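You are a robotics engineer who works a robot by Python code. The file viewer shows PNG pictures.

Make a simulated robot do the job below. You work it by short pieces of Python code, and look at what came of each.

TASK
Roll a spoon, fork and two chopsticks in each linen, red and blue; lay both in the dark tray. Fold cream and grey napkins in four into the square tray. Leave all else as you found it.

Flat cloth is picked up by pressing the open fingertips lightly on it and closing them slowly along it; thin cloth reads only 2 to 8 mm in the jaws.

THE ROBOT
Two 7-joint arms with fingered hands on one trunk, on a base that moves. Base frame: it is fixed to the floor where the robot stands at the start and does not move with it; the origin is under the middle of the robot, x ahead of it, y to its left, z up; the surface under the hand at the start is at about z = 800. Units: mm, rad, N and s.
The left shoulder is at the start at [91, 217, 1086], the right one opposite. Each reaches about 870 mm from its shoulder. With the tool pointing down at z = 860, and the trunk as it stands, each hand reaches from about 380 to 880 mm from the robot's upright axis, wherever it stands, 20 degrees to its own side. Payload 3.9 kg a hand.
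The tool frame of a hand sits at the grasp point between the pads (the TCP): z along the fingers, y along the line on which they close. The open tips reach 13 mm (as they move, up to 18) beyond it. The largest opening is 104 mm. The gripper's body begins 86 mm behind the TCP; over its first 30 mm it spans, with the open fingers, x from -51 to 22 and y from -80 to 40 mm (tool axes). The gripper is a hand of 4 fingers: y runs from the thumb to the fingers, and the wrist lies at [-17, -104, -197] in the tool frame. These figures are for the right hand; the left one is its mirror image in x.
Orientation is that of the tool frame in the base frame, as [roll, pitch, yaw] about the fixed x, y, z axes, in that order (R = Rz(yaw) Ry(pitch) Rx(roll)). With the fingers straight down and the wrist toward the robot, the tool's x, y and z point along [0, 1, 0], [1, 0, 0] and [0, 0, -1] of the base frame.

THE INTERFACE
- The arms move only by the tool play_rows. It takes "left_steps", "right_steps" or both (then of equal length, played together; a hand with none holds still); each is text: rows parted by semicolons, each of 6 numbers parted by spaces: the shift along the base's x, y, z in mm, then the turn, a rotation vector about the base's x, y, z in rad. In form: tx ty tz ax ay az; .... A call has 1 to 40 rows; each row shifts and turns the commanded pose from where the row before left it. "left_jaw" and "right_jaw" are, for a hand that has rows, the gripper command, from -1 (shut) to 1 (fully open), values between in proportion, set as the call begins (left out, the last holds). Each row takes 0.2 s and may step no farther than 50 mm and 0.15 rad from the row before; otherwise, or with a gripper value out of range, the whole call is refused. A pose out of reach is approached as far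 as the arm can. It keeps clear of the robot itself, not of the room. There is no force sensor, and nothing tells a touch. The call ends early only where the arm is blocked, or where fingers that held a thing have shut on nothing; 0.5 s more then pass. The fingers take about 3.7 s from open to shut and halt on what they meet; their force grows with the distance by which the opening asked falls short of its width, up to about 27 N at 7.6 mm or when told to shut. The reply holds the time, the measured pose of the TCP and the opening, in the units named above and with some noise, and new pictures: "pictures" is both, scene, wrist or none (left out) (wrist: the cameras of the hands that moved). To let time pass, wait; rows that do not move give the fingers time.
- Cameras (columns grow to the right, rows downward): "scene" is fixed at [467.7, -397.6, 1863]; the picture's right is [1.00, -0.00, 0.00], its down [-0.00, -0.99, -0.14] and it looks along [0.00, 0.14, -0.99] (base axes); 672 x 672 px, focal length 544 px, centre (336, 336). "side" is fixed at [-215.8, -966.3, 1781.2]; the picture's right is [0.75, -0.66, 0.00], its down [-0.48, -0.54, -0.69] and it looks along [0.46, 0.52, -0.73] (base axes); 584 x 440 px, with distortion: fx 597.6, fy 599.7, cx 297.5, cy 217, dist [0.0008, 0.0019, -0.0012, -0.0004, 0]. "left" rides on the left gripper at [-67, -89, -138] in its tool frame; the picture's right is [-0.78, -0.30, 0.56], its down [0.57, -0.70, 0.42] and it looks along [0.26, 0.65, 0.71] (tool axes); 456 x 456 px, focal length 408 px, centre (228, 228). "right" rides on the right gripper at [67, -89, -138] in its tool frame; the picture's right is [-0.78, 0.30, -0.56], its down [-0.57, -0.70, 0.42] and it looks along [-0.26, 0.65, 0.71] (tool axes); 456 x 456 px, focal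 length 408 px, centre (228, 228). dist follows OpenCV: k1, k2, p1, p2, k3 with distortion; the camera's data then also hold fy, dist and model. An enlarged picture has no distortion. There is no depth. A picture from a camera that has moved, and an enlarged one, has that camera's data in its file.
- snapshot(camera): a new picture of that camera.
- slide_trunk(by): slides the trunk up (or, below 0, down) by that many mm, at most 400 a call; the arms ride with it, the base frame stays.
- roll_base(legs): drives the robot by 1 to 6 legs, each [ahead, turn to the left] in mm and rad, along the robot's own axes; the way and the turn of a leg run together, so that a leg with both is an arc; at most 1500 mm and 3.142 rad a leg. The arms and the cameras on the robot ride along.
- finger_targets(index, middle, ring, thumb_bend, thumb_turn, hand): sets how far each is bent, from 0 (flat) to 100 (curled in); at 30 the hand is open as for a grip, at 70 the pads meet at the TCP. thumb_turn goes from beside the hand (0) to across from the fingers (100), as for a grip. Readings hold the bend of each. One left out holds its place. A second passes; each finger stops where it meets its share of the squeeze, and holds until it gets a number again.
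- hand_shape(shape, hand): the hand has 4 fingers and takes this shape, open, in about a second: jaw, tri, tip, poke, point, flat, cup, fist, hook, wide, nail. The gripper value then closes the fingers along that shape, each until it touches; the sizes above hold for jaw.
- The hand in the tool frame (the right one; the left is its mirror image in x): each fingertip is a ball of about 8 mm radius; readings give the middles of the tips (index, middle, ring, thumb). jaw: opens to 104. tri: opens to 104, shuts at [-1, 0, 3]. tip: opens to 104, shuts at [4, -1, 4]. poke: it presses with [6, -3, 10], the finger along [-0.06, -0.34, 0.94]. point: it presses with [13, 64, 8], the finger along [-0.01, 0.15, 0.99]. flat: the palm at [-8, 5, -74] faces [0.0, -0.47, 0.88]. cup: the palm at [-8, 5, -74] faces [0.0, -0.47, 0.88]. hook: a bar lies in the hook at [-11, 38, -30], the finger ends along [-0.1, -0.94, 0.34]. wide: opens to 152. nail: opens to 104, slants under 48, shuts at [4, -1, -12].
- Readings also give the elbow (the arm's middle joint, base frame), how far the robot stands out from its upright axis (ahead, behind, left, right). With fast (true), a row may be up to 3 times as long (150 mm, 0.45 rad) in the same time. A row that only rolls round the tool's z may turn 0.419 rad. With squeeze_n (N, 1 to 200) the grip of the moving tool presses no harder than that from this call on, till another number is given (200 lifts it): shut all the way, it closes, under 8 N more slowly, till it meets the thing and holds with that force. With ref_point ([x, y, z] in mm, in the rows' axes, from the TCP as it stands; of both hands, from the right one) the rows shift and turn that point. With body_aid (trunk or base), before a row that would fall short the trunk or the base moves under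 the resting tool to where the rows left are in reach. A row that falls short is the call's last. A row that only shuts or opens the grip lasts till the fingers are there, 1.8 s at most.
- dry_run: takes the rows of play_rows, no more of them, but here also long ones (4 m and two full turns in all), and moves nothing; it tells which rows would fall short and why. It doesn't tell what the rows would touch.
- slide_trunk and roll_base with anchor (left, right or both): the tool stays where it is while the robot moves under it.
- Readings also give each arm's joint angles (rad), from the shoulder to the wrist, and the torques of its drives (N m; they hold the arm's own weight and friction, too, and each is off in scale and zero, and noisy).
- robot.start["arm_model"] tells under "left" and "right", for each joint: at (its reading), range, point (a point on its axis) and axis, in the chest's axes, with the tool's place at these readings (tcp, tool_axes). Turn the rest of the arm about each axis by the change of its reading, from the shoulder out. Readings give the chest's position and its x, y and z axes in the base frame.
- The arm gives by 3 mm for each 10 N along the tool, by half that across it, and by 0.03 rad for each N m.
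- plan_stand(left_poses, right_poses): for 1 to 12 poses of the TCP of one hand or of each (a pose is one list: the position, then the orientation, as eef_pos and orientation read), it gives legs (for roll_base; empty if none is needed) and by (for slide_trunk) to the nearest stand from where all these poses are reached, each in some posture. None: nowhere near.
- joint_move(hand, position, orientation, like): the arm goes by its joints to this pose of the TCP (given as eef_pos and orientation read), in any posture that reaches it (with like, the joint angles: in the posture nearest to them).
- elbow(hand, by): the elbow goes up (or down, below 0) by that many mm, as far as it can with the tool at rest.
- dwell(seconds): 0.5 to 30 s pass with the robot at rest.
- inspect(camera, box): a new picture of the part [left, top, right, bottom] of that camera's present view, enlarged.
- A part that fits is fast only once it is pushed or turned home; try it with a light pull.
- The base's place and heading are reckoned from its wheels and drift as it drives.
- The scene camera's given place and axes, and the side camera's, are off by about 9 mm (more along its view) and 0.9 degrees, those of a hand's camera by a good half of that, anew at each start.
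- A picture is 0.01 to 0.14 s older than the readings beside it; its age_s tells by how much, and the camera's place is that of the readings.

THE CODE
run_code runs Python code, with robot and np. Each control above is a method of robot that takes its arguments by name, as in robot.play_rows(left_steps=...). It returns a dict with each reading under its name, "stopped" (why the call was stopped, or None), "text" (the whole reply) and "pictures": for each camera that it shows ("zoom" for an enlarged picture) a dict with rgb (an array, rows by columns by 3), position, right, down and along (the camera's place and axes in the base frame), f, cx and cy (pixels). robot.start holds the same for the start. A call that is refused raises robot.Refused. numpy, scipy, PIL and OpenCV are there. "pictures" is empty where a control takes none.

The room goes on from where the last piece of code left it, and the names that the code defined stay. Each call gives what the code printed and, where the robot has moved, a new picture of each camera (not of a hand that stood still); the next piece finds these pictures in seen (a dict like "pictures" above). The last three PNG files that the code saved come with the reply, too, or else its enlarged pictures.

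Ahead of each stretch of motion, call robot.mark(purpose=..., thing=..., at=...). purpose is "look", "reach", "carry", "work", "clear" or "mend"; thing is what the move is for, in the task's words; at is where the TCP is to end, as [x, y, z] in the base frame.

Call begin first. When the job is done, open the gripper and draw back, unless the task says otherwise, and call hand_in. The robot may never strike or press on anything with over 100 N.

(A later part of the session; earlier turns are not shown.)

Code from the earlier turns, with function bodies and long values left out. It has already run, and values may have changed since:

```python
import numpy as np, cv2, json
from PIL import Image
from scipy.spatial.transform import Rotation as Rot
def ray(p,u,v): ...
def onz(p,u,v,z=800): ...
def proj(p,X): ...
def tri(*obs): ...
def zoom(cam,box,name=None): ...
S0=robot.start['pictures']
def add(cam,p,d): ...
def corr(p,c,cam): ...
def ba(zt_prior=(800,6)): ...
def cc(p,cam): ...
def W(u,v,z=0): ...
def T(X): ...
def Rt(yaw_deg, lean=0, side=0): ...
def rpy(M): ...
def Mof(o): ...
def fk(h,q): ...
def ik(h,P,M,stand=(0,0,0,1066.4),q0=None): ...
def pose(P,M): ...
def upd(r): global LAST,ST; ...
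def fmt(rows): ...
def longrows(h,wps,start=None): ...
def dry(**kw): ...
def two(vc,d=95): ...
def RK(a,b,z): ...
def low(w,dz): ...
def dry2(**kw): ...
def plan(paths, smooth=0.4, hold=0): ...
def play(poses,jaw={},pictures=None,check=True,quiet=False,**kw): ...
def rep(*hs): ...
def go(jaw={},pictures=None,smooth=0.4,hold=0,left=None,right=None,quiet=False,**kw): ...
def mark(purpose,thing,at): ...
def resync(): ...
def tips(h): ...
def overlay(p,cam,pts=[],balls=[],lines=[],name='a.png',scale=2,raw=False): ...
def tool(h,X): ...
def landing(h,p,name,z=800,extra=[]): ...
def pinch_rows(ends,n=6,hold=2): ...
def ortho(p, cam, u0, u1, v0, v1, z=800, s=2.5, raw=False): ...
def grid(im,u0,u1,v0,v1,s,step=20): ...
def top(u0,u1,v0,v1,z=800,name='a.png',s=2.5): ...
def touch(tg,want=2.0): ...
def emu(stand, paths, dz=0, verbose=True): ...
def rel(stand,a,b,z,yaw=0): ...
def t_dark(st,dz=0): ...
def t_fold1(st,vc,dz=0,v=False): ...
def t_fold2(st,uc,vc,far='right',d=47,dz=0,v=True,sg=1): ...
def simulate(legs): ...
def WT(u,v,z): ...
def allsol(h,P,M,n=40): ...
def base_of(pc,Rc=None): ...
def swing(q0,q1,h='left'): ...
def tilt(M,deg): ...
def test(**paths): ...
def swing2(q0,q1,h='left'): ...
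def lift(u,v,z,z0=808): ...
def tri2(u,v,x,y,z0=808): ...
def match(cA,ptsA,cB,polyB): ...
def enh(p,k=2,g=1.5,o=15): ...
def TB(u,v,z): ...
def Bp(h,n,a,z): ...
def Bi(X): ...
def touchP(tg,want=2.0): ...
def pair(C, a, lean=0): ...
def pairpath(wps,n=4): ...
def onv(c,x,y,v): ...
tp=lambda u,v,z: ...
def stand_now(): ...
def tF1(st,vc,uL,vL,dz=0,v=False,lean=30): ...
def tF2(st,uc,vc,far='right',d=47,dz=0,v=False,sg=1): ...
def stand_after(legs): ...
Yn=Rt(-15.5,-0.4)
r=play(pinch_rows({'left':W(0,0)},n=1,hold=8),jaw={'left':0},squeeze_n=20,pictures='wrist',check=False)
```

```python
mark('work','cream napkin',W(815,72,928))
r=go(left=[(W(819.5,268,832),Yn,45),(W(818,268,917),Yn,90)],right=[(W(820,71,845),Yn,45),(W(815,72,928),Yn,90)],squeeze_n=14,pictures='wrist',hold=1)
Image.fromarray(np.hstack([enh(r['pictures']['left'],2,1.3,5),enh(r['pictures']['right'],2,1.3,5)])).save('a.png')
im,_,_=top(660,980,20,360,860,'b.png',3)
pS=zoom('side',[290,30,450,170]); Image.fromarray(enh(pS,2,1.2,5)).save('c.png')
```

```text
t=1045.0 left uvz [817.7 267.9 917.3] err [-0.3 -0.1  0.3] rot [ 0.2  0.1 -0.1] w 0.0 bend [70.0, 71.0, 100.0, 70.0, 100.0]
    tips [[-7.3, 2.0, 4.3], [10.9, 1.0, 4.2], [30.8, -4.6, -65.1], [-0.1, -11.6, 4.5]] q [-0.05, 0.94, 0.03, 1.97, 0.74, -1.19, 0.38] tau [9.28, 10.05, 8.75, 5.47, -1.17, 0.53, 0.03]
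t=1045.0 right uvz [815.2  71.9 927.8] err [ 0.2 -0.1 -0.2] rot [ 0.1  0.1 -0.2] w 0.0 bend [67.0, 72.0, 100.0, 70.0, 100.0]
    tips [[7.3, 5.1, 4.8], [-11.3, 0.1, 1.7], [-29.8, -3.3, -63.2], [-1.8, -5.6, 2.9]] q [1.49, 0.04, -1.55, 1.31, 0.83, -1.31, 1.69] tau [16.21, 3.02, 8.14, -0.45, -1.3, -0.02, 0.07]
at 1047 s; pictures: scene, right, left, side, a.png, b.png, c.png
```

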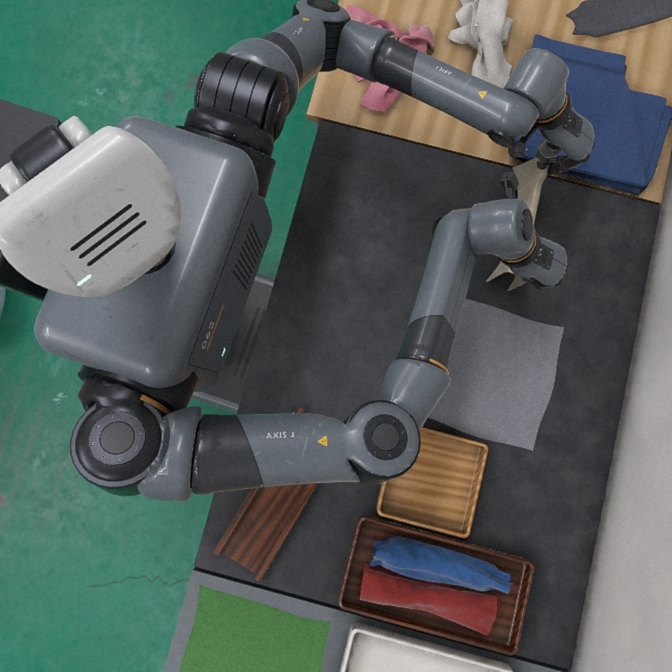

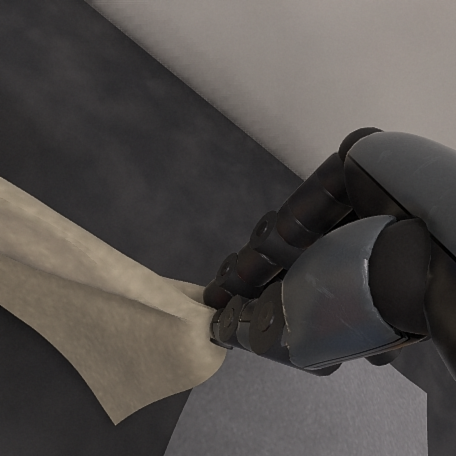

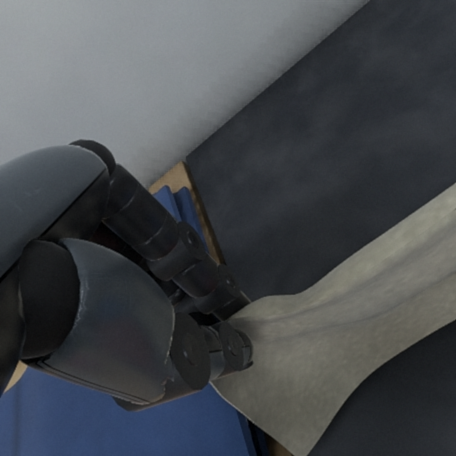

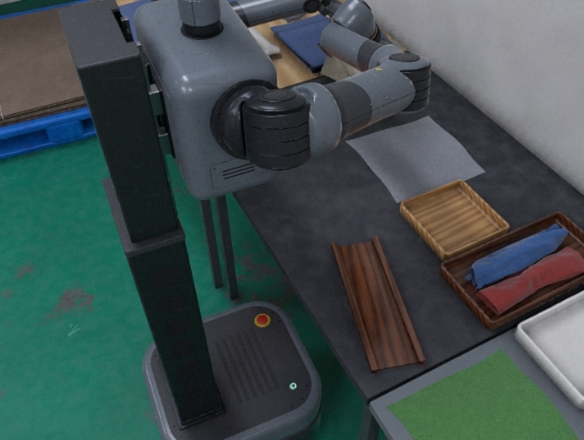

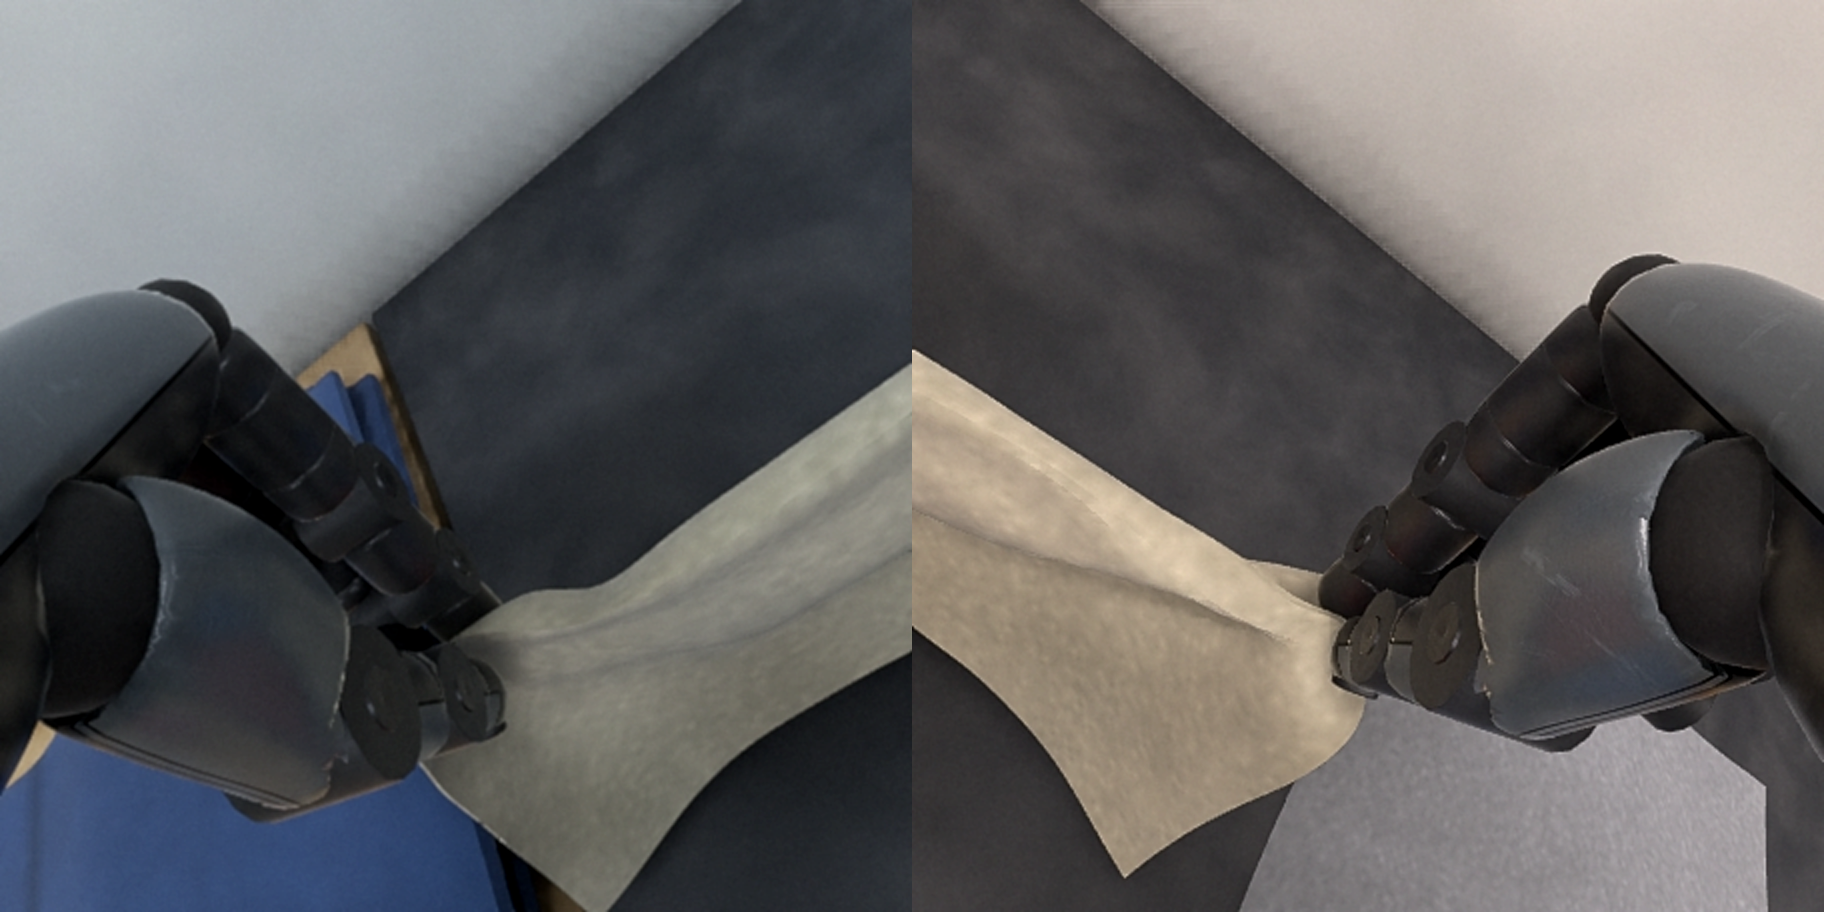

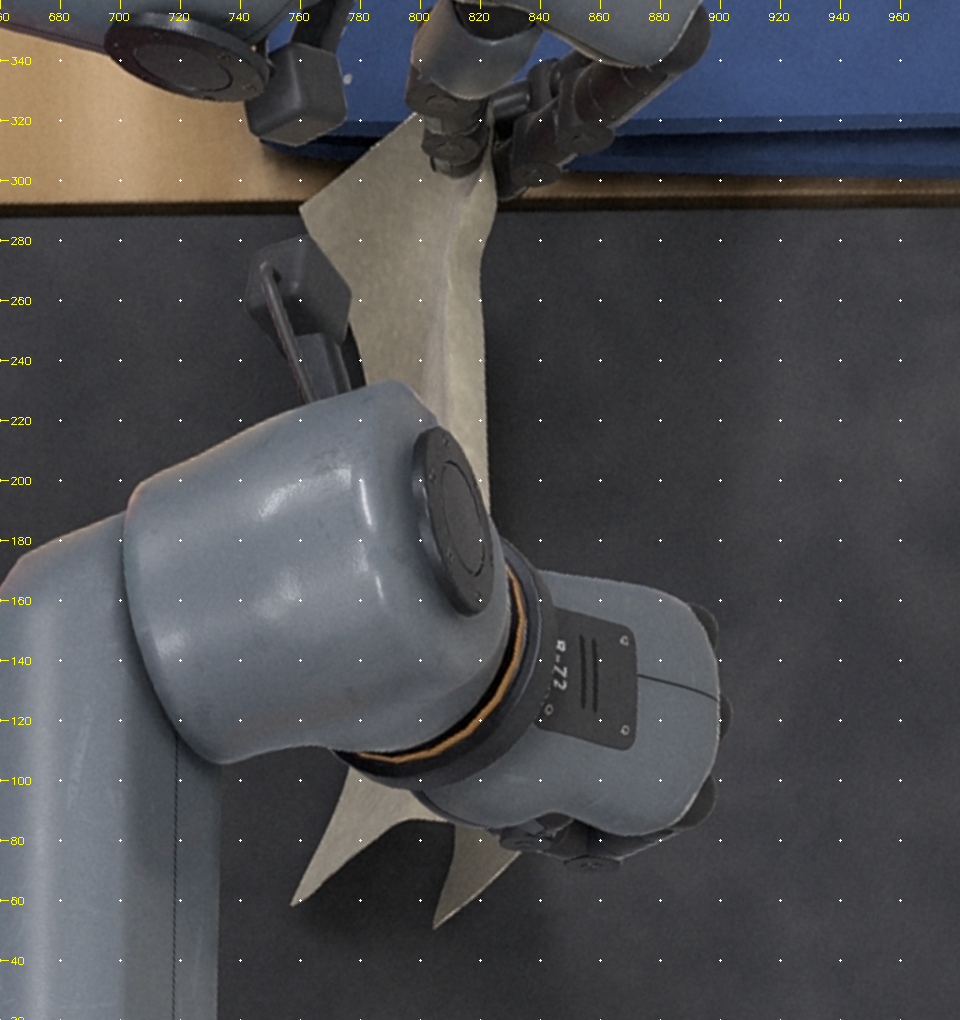

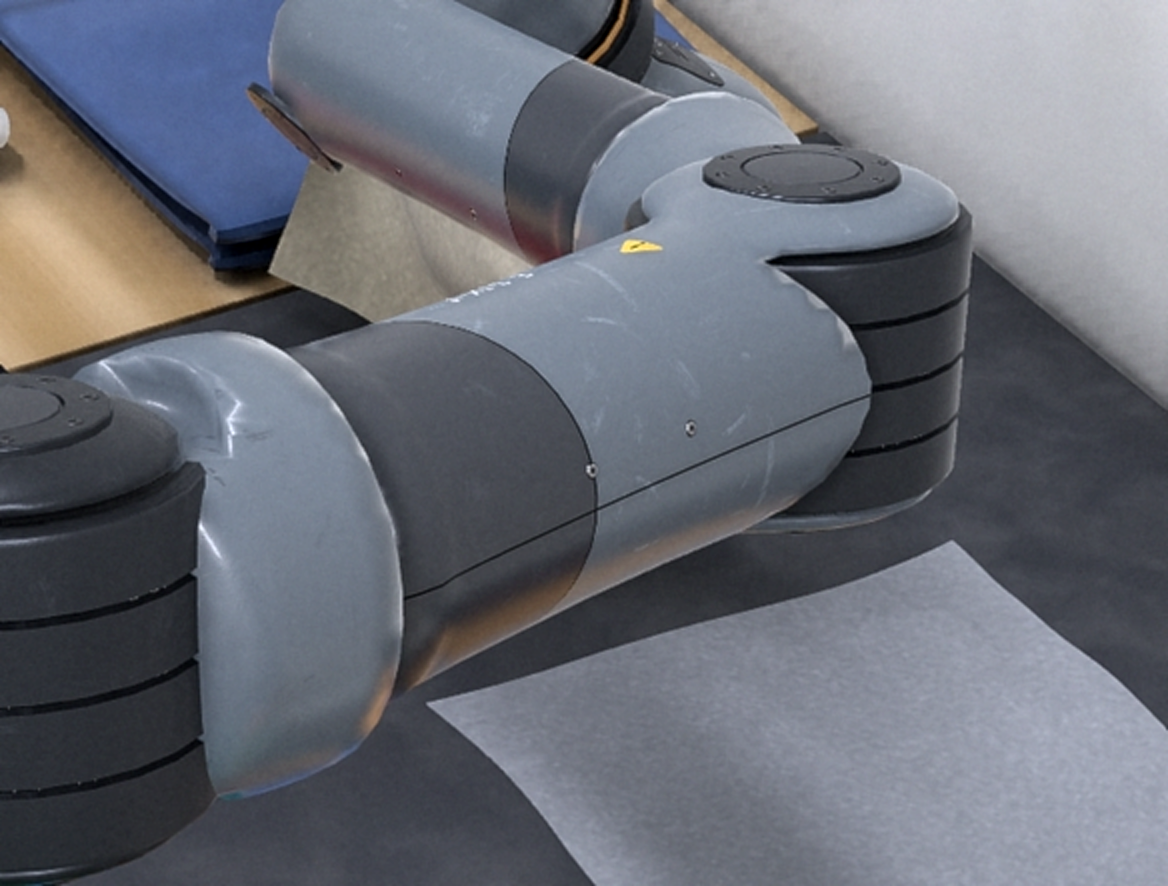

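```python
cR=cc(r['pictures']['right'],'right'); cs=cc(S0['scene'],'scene'); px=proj(cs,W(757,58,860))
print('near right corner',T(tri((cR,213/2,877/2),(cs,*px))[0]))
Yl=lambda l:Rt(-15.5,l)
seq=[(790,922,14,0),(750,908,24,0),(720,892,25,1)]
mark('work','cream napkin',W(645,70,828))
r=go(left=[(W(u+3,268,z-11+k),Yl(l),75) for u,z,l,k in seq],right=[(W(u,70,z),Yl(l),75) for u,z,l,k in seq],pictures='wrist')
Image.fromarray(np.hstack([enh(r['pictures']['left'],2,1.3,5),enh(r['pictures']['right'],2,1.3,5)])).save('a.png')
im,_,_=top(620,940,20,360,810,'b.png',3)
```

```text
near right corner [764.7  67.8 828.6]
t=1049.1 left uvz [722.9 268.  882.2] err [-0.1  0.   0.2] rot [-0.2  0.2  0.2] w 0.0 bend [70.0, 71.0, 100.0, 70.0, 100.0]
    tips [[-7.3, 2.0, 4.3], [10.9, 1.0, 4.2], [30.8, -4.6, -65.1], [-0.1, -11.6, 4.5]] q [-0.64, 0.59, 0.17, 2.24, 0.4, -0.54, 0.26] tau [2.41, 6.27, 6.32, 7.16, -1.01, 0.74, 0.05]
t=1049.1 right uvz [720.1  69.5 891.7] err [ 0.1 -0.5 -0.3] rot [0.1 0.3 0.2] w 0.0 bend [68.0, 72.0, 100.0, 70.0, 100.0]
    tips [[7.3, 5.1, 4.8], [-11.3, 0.1, 1.7], [-29.8, -3.3, -63.2], [-1.8, -5.6, 2.9]] q [1.44, -0.03, -1.86, 1.6, 0.34, -1.62, 2.2] tau [12.23, 2.3, 7.95, 0.49, -1.32, -0.68, 0.19]
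at 1049 s; pictures: scene, right, left, side, a.png, b.png
```

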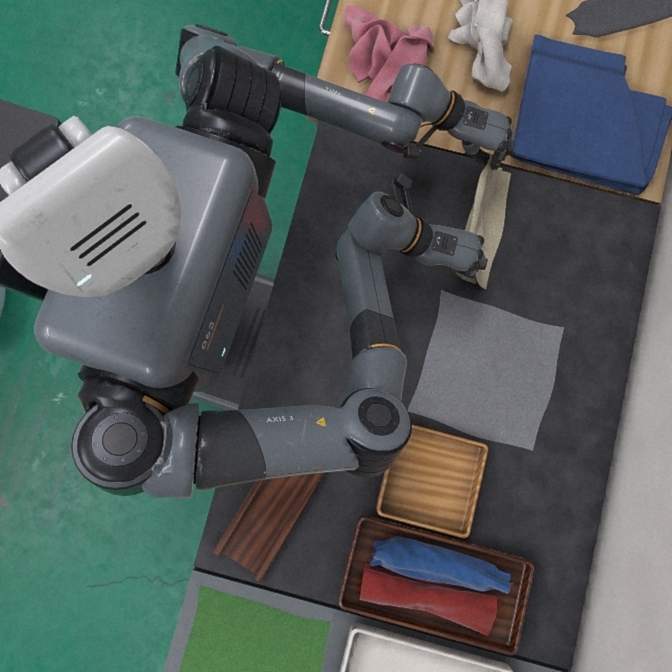

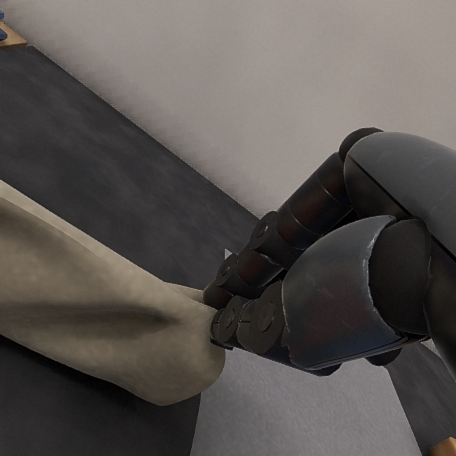

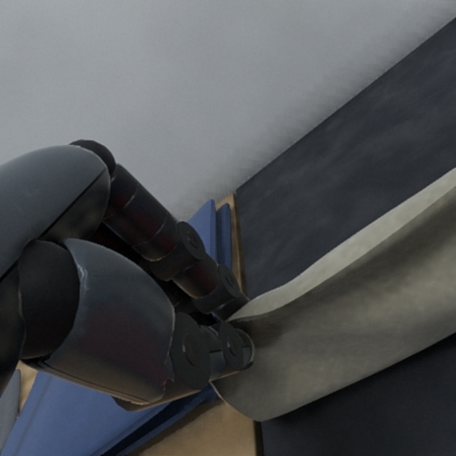

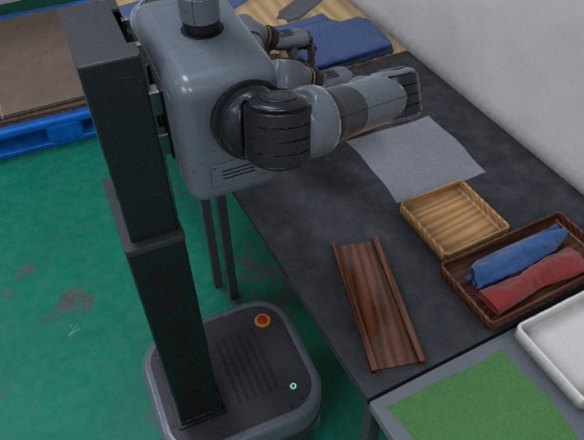

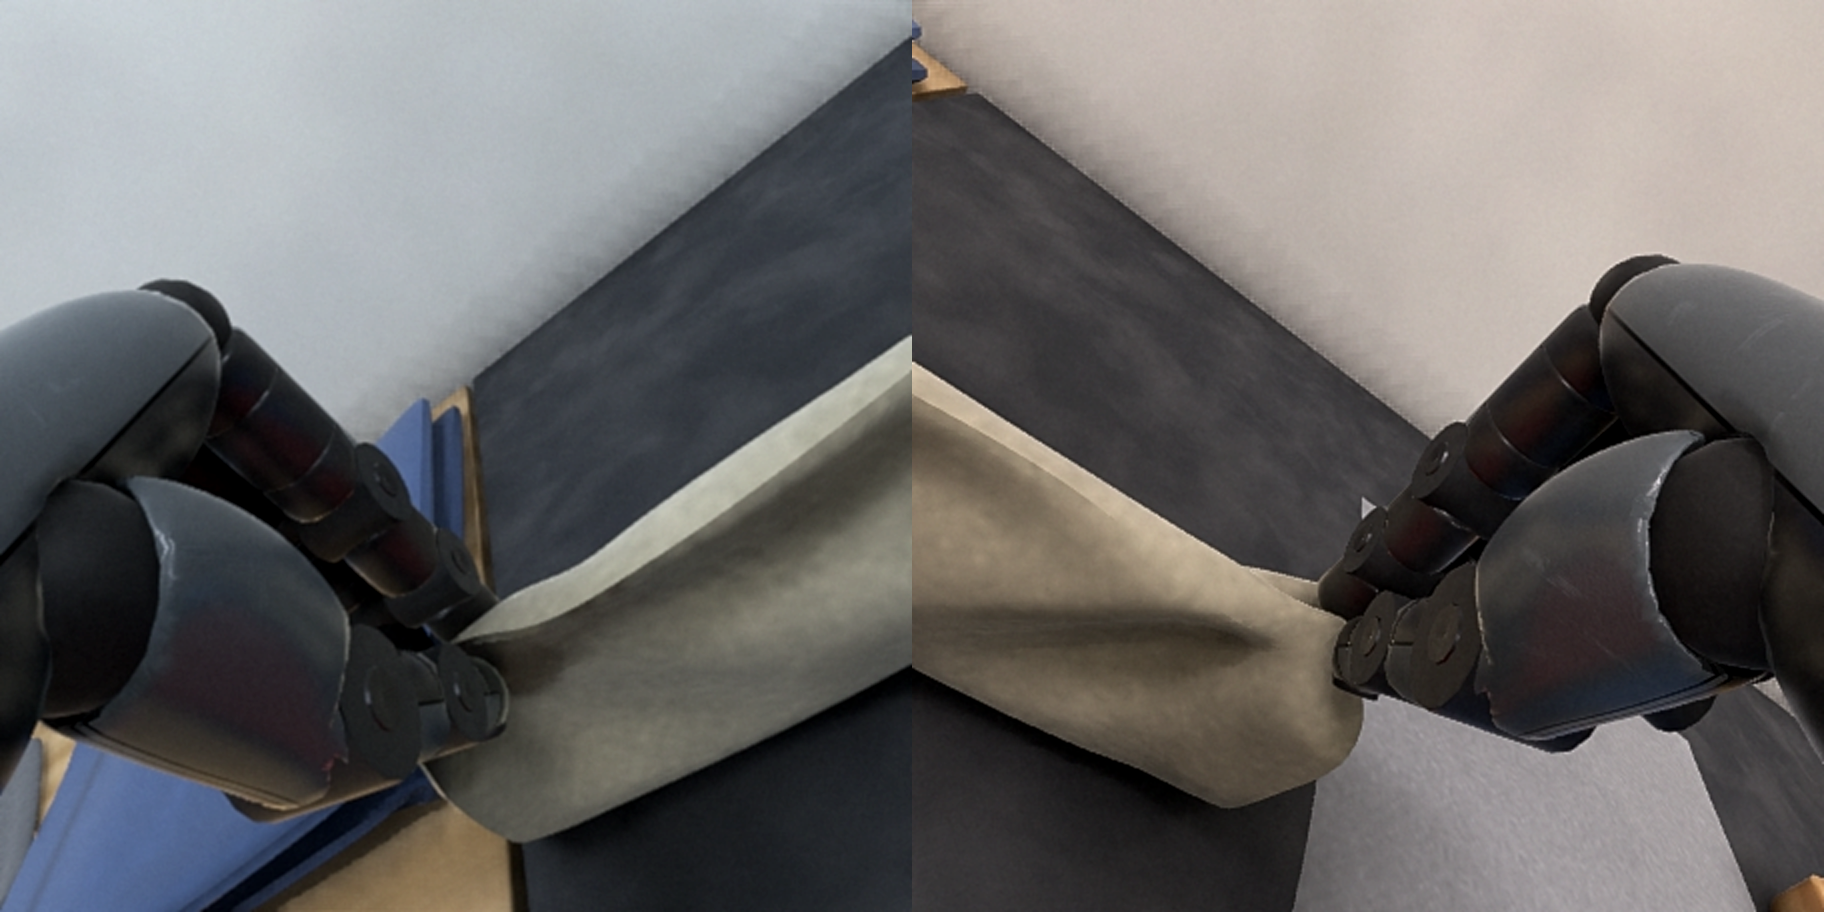

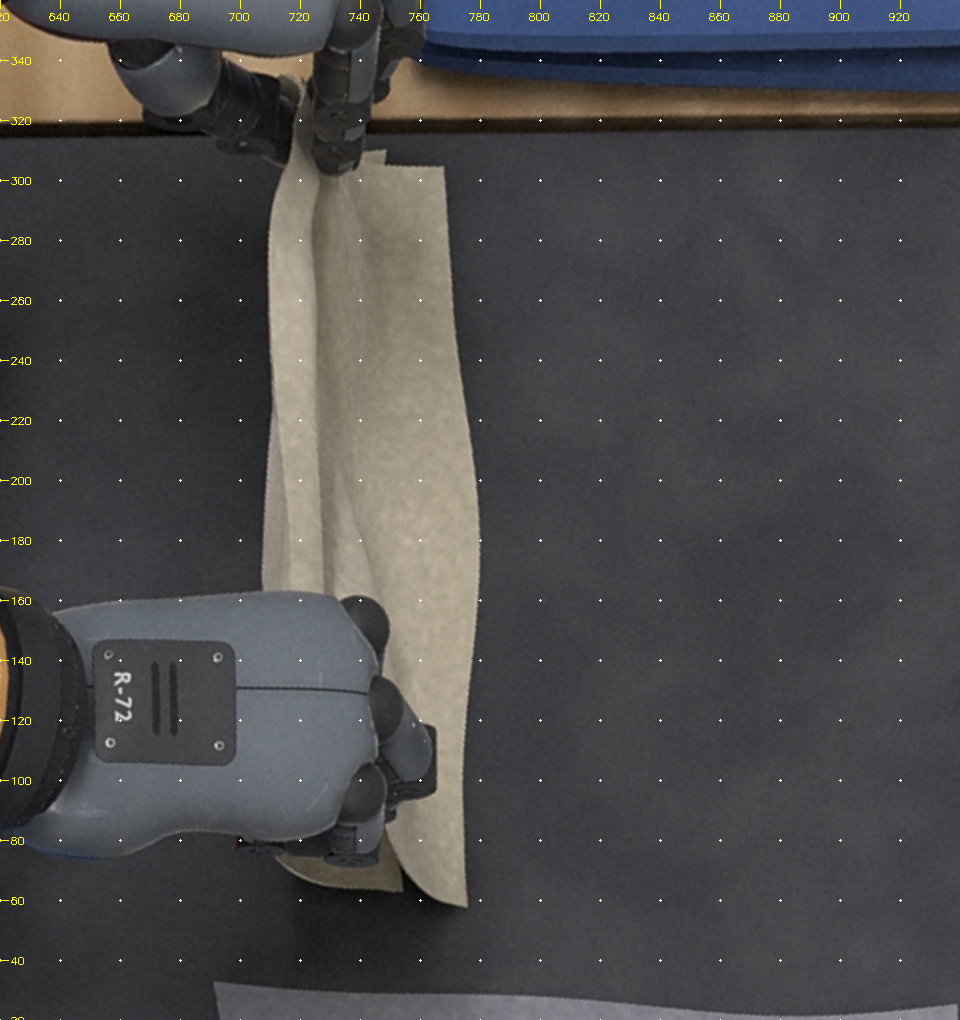

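```python
seq=[(690,862,25,5),(668,838,25,9),(652,826,25,11)]
r=go(left=[(W(u+4,268,z-11+k),Yl(l),65) for u,z,l,k in seq],right=[(W(u,69.5,z),Yl(l),65) for u,z,l,k in seq],pictures='wrist')
Image.fromarray(np.hstack([enh(r['pictures']['left'],2,1.3,5),enh(r['pictures']['right'],2,1.3,5)])).save('a.png')
im,_,_=top(580,840,20,340,806,'b.png',3)
```

```text
t=1051.9 left uvz [655.2 268.5 825.8] err [-0.8  0.5 -0.2] rot [ 0.2  0.2 -0.1] w 0.0 bend [70.0, 71.0, 100.0, 70.0, 100.0]
    tips [[-7.3, 2.0, 4.3], [10.9, 1.0, 4.2], [30.8, -4.6, -65.1], [-0.1, -11.6, 4.5]] q [-0.84, 0.52, 0.11, 2.21, 0.39, -0.3, 0.16] tau [-0.09, 4.31, 5.82, 6.66, -1.05, 0.78, 0.07]
t=1051.9 right uvz [652.6  68.9 825.6] err [ 0.6 -0.6 -0.4] rot [ 0.3 -0.1  0.2] w 0.0 bend [68.0, 72.0, 100.0, 70.0, 100.0]
    tips [[7.3, 5.1, 4.8], [-11.3, 0.1, 1.7], [-29.8, -3.3, -63.2], [-1.8, -5.6, 2.9]] q [1.03, -0.11, -1.88, 1.5, -0.02, -1.72, 2.1] tau [9.89, -3.9, 6.48, 2.78, -1.37, -0.59, 0.17]
at 1052 s; pictures: scene, right, left, side, a.png, b.png
```

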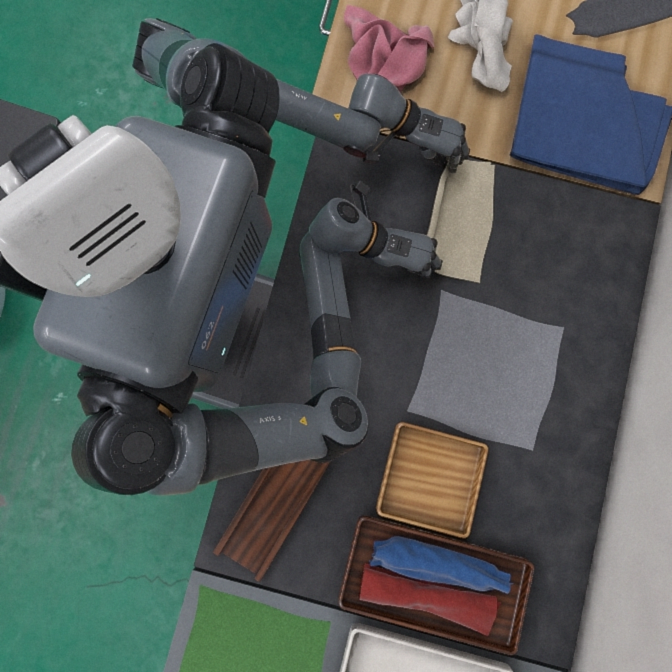

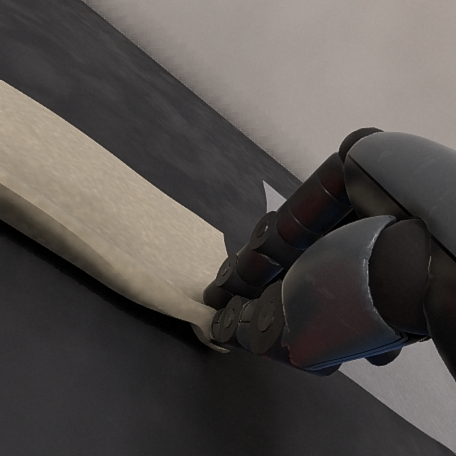

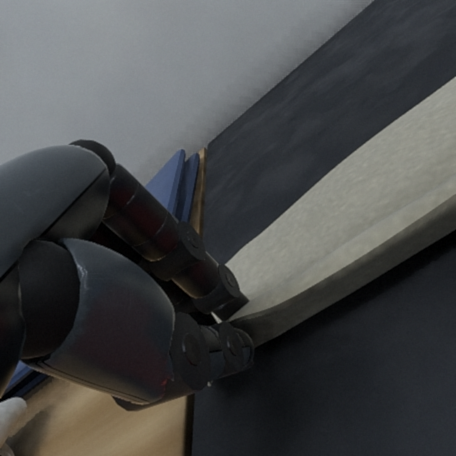

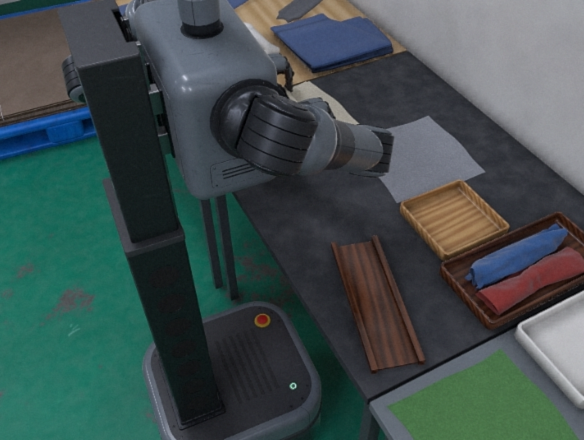

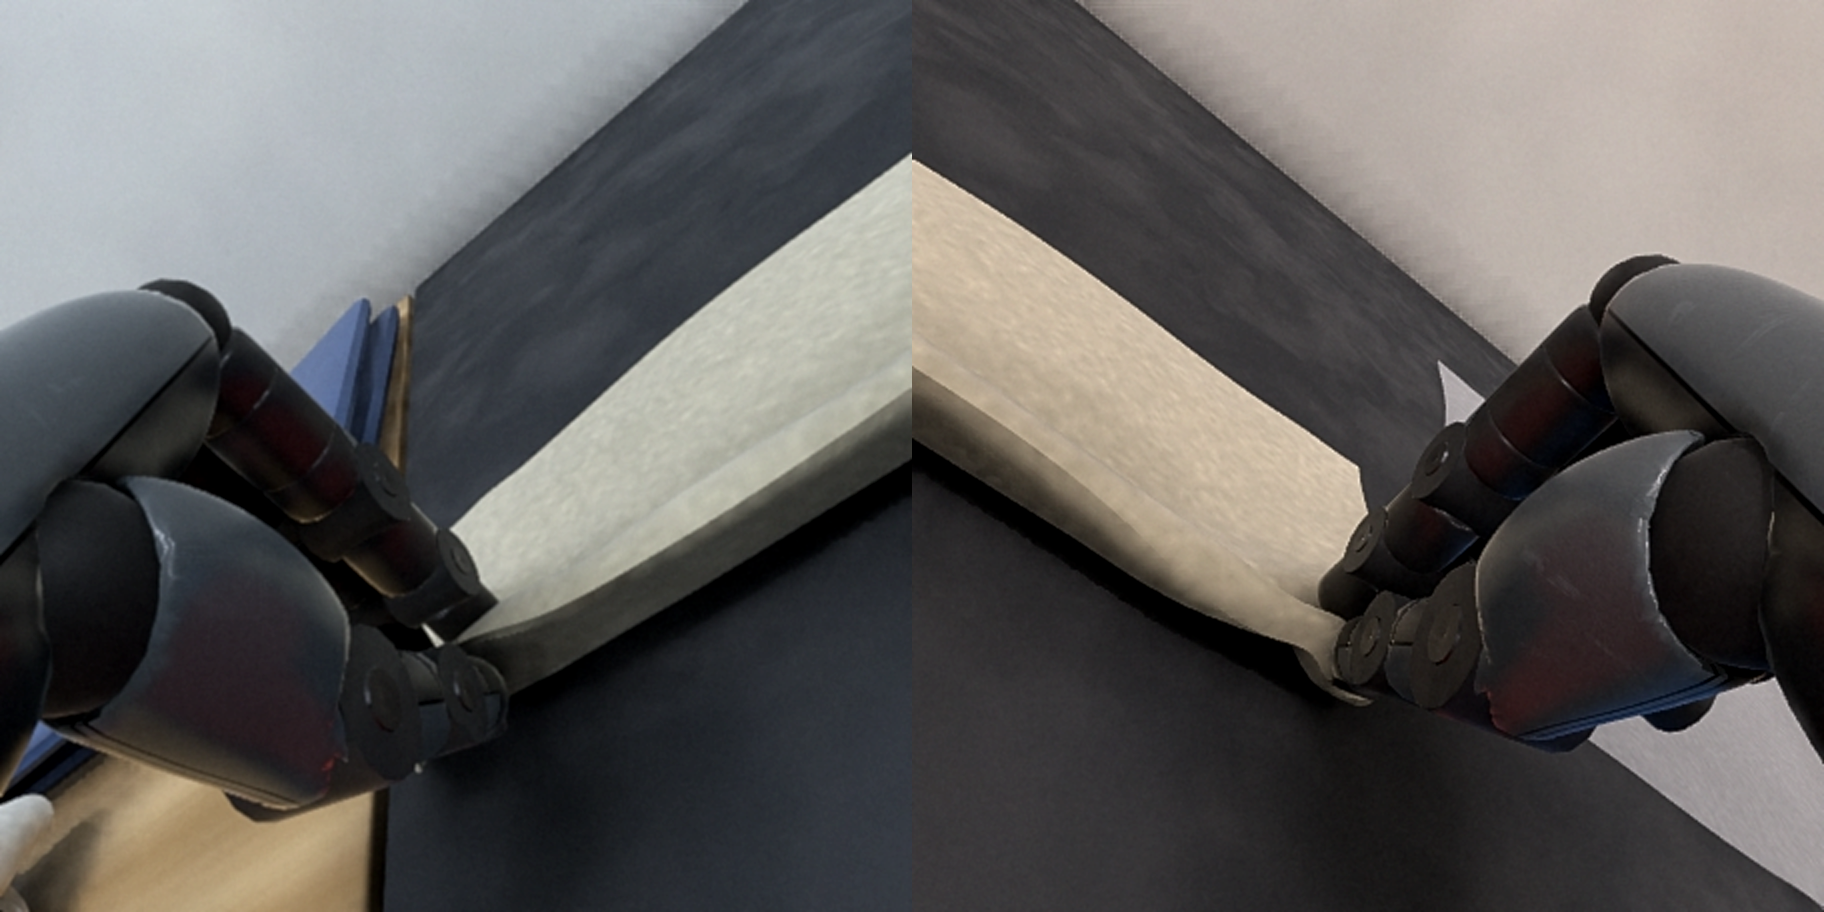

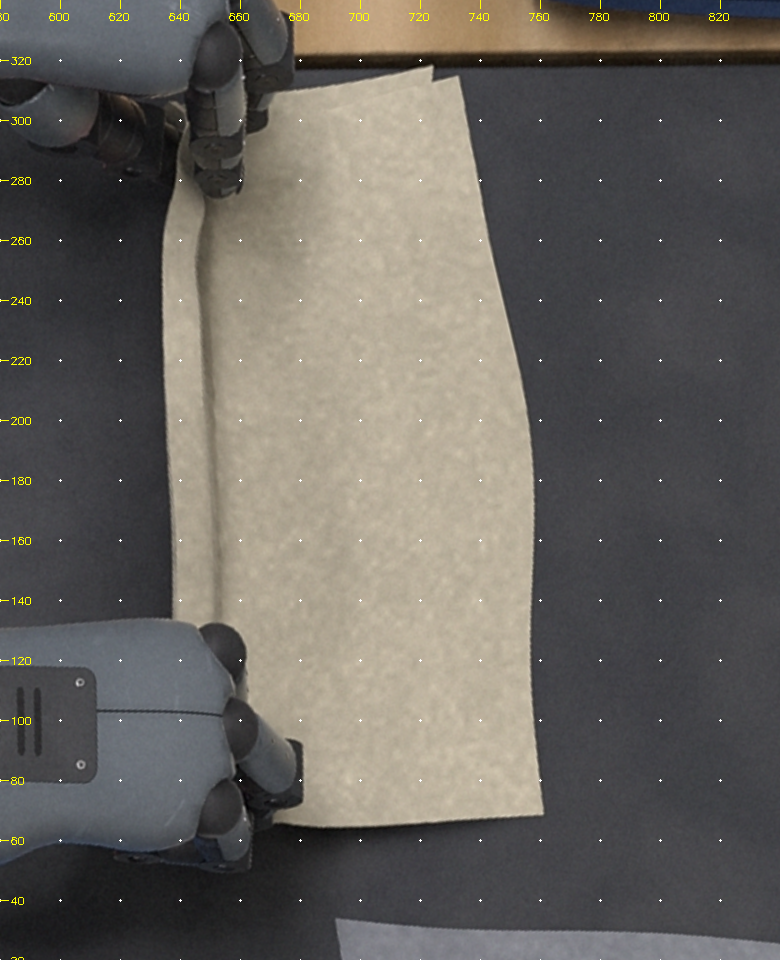

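```python
mark('clear','cream napkin',W(630,69,875))
seq=[(648,829,25,-0.6),(638,833,25,-0.9),(626,850,22,45),(630,880,12,80)]
r=go(left=[(W(u+3,268,z),Yl(l),s) for u,z,l,s in seq],right=[(W(u,69.5,z),Yl(l),s) for u,z,l,s in seq],jaw={'left':46,'right':46},pictures='wrist')
Image.fromarray(np.hstack([enh(r['pictures']['left'],2,1.3,5),enh(r['pictures']['right'],2,1.3,5)])).save('a.png')
im,_,_=top(580,840,20,340,806,'b.png',3)
```

```text
t=1056.0 left uvz [633.3 268.3 879.9] err [ 0.3  0.3 -0.1] rot [ 0. -0. -0.] w 46.0 bend [52.0, 52.0, 95.0, 51.0, 100.0]
    tips [[-10.3, 31.0, 4.0], [11.3, 30.8, 3.4], [29.7, -6.6, -53.5], [-0.1, -32.4, 3.2]] q [-0.93, 0.72, 0.27, 2.43, 0.52, -0.64, 0.32] tau [-1.05, 4.46, 6.41, 6.13, -1.22, 0.79, -0.02]
t=1056.0 right uvz [630.4  69.3 880. ] err [ 0.4 -0.2  0. ] rot [-0.1 -0.   0.2] w 45.6 bend [52.0, 52.0, 95.0, 53.0, 100.0]
    tips [[10.5, 31.4, 4.0], [-11.3, 30.7, 4.3], [-29.7, -7.1, -52.9], [-0.1, -32.1, 3.6]] q [1.01, -0.05, -1.65, 1.71, 0.13, -1.8, 1.9] tau [10.23, -4.03, 7.36, 4.04, -1.46, -0.38, 0.06]
at 1056 s; pictures: scene, right, left, side, a.png, b.png
```

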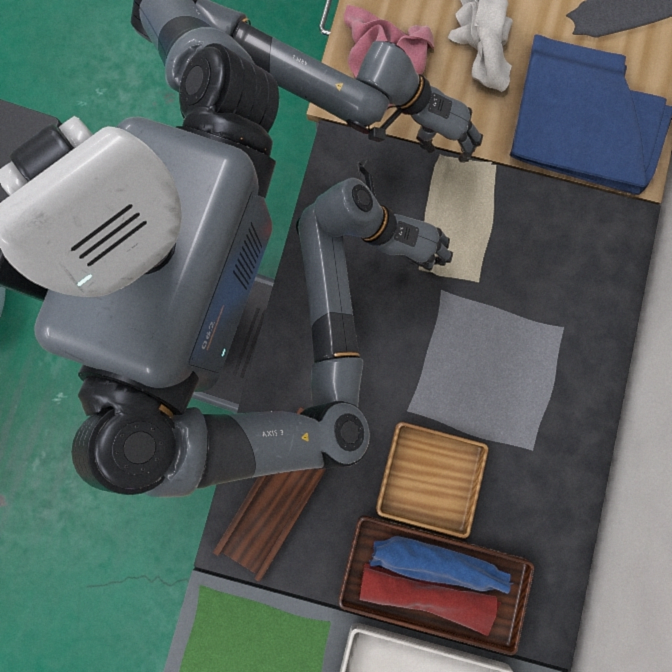

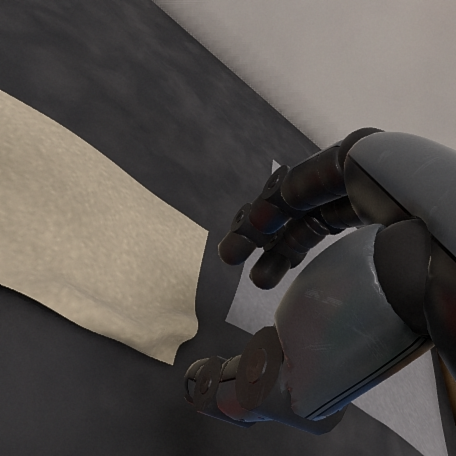

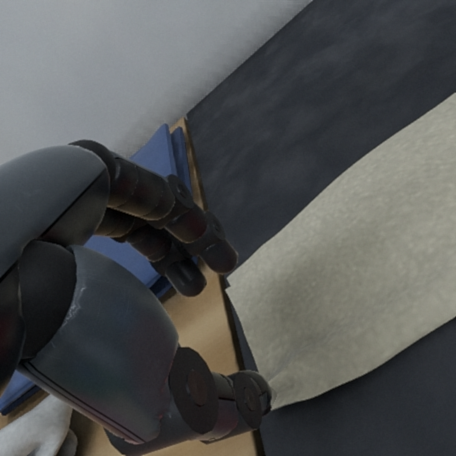

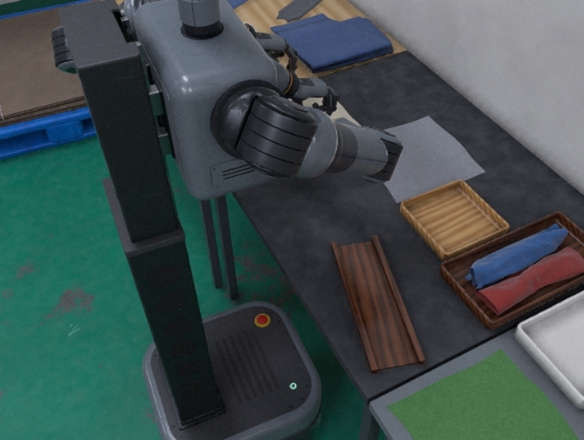

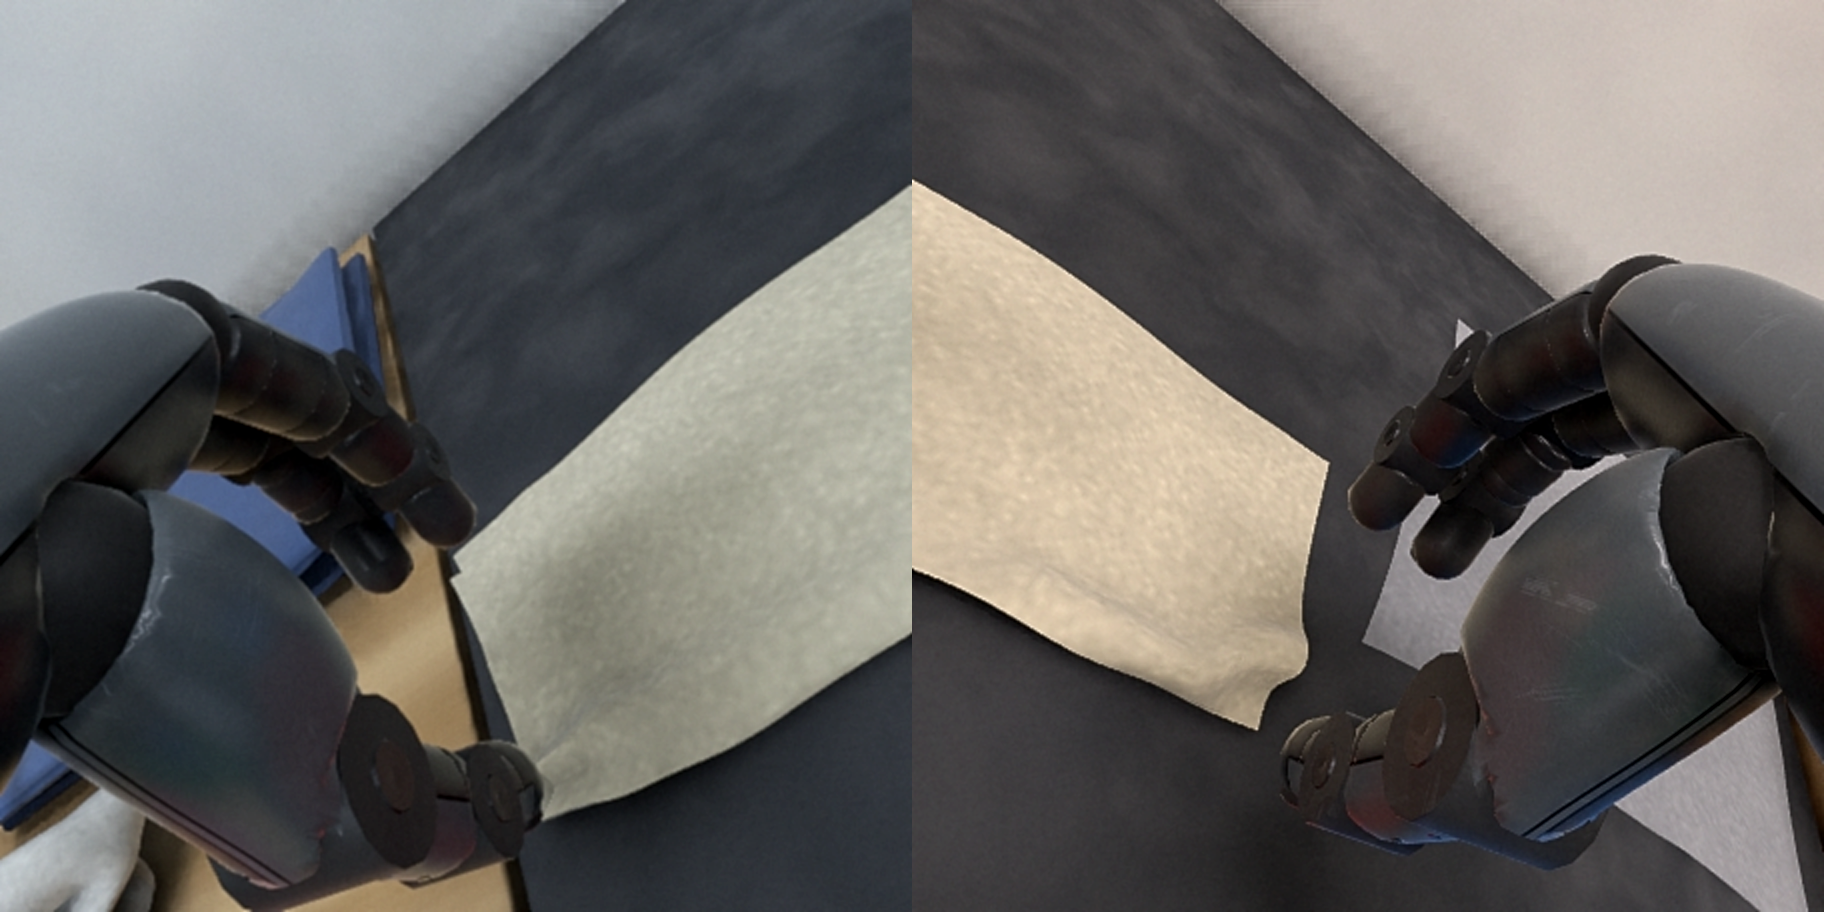

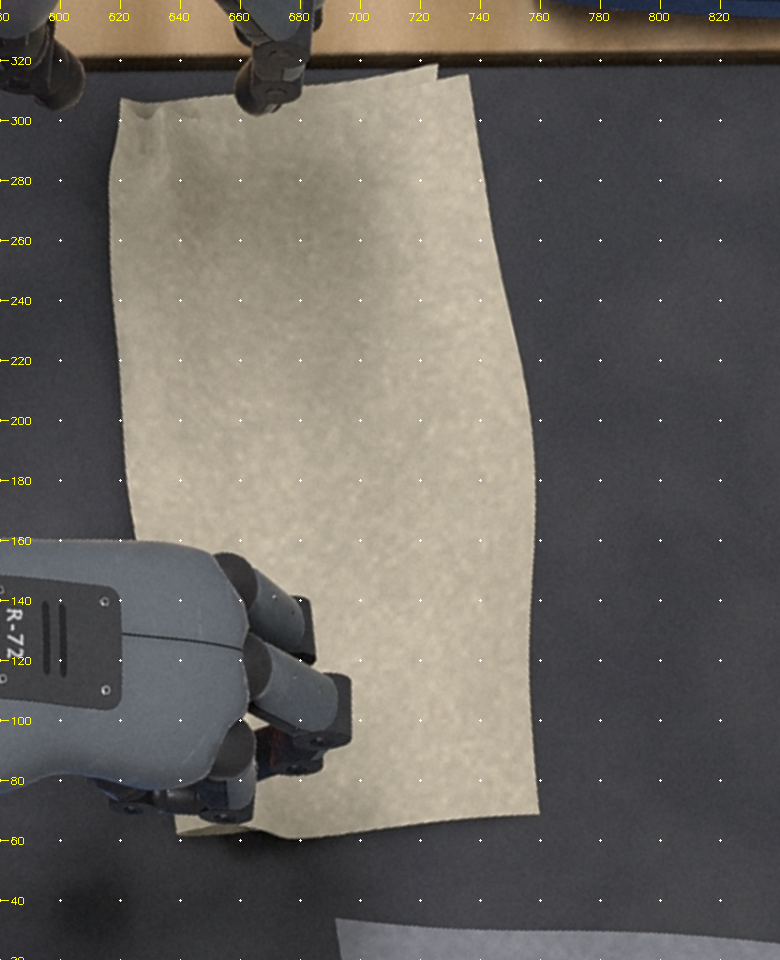

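```python
def f2poses(uc,vc,z,ang,d=43,sl=0,roll=0):
    # line of the two pinches at heading ang (table frame); left hand is the far one
    e=W(np.cos(np.radians(ang)),np.sin(np.radians(ang))); C=W(uc,vc,z)
    Rr=Rot.from_rotvec(e*np.radians(roll)).as_matrix()
    return {'left':(C+d*e,Rr@Rt(-106+ang,-0.4,-sl)),'right':(C-d*e,Rr@Rt(74+ang,-0.4,-sl))}
q=f2poses(685,176,845,3.7,43,5); print([T(q[h][1][:,2]).round(2) for h in q])
for d,sl in ((43,0),(41,0),(38,0),(41,3),(38,5)):
    seq=[f2poses(685,176,z,3.7,d,sl) for z in (850,811,930)]+[f2poses(768,-380,935,0,d,sl),f2poses(768,-280,842,0,d,sl)]
    print(d,sl,end=' ')
    dry2(left=[(W(720,240,880),Rt(-60))]+[s['left'] for s in seq],right=[(W(630,100,880),Rt(30))]+[s['right'] for s in seq])
```

```text
[array([-0.1,  0. , -1. ]), array([ 0.1, -0. , -1. ])]
43 0 every row is in reach
41 0 every row is in reach
38 0 every row is in reach
41 3 every row is in reach
38 5 every row is in reach
at 1056 s; pictures: scene, side
```

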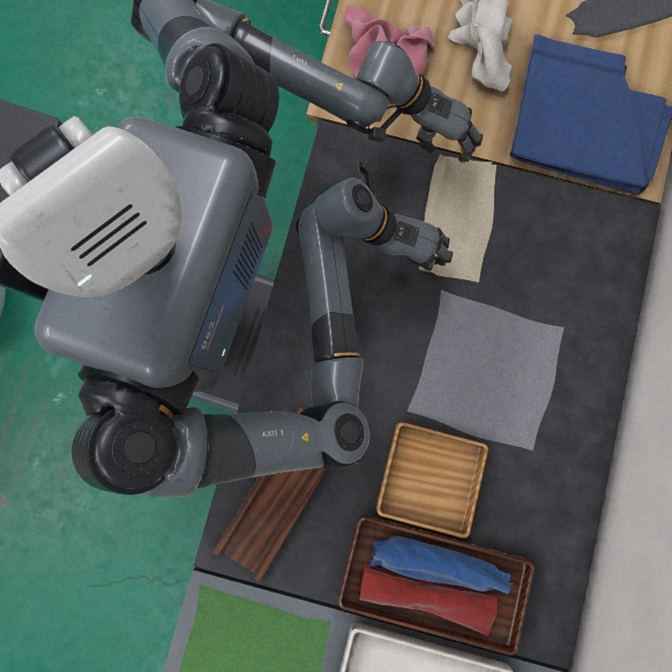

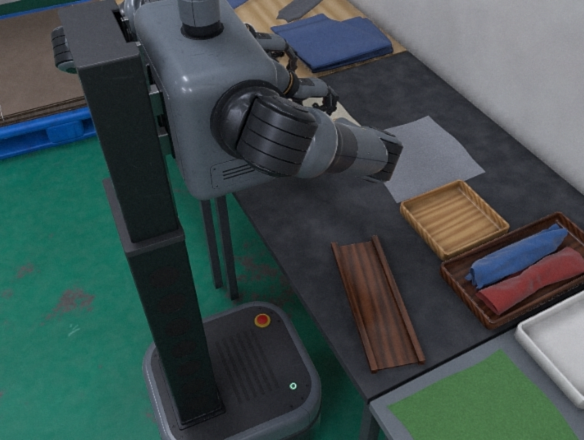

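```python
q1=f2poses(685.7,176,862,3.7,46,2); q=f2poses(685.7,176,840,3.7,42,2)
mark('reach','cream napkin',f2poses(685.7,176,813,3.7,42,2)['right'][0])
r=go(left=[(W(715,245,880),Rt(-60,4),170),(*q1['left'],150),(*q['left'],70)],right=[(W(628,100,880),Rt(32,4),170),(*q1['right'],150),(*q['right'],70)],jaw={'left':50,'right':50},pictures='wrist')
pL=r['pictures']['left']; pR=r['pictures']['right']
oL,_,_=ortho(pL,'left',600,800,30,330,803,3); oR,_,_=ortho(pR,'right',600,800,30,330,803,3)
Image.fromarray(np.hstack([grid(oL,600,800,30,330,3),grid(oR,600,800,30,330,3)])).save('a.png')
im,_,_=top(580,840,20,340,803,'b.png',3)
print(T(tips('left')),T(tips('right')))
```

```text
t=1059.4 left uvz [727.6 178.3 839.4] err [ 0.  -0.4 -0.6] rot [-0.2 -0.   0.1] w 49.6 bend [51.0, 50.0, 95.0, 50.0, 100.0]
    tips [[-9.4, 32.8, 4.2], [10.7, 32.7, 4.3], [29.7, -6.6, -53.5], [0.3, -34.2, 2.5]] q [0.11, 1.23, -0.31, 1.82, 1.81, -1.23, -1.2] tau [9.69, 11.48, 9.85, 3.18, -0.21, 0.16, 0.03]
t=1059.4 right uvz [644.5 172.5 839.9] err [ 0.7 -0.8 -0.1] rot [-0.1  0.1 -0. ] w 48.4 bend [51.0, 51.0, 95.0, 52.0, 100.0]
    tips [[9.9, 33.1, 4.6], [-11.3, 33.2, 4.4], [-29.7, -7.1, -52.9], [0.2, -33.3, 2.7]] q [1.45, -0.07, -1.66, 1.33, 1.34, -0.56, 0.07] tau [13.69, 2.42, 8.62, 0.43, -0.85, 0.69, 0.14]
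[[720.3 144.9 835.4]
 [740.3 146.4 834.6]
 [758.7 186.8 891.9]
 [725.6 212.4 837. ]] [[632.7 204.9 834.7]
 [653.8 206.4 835.6]
 [672.8 167.7 893.8]
 [646.5 139.3 837.5]]
at 1059 s; pictures: scene, right, left, side, a.png, b.png
```

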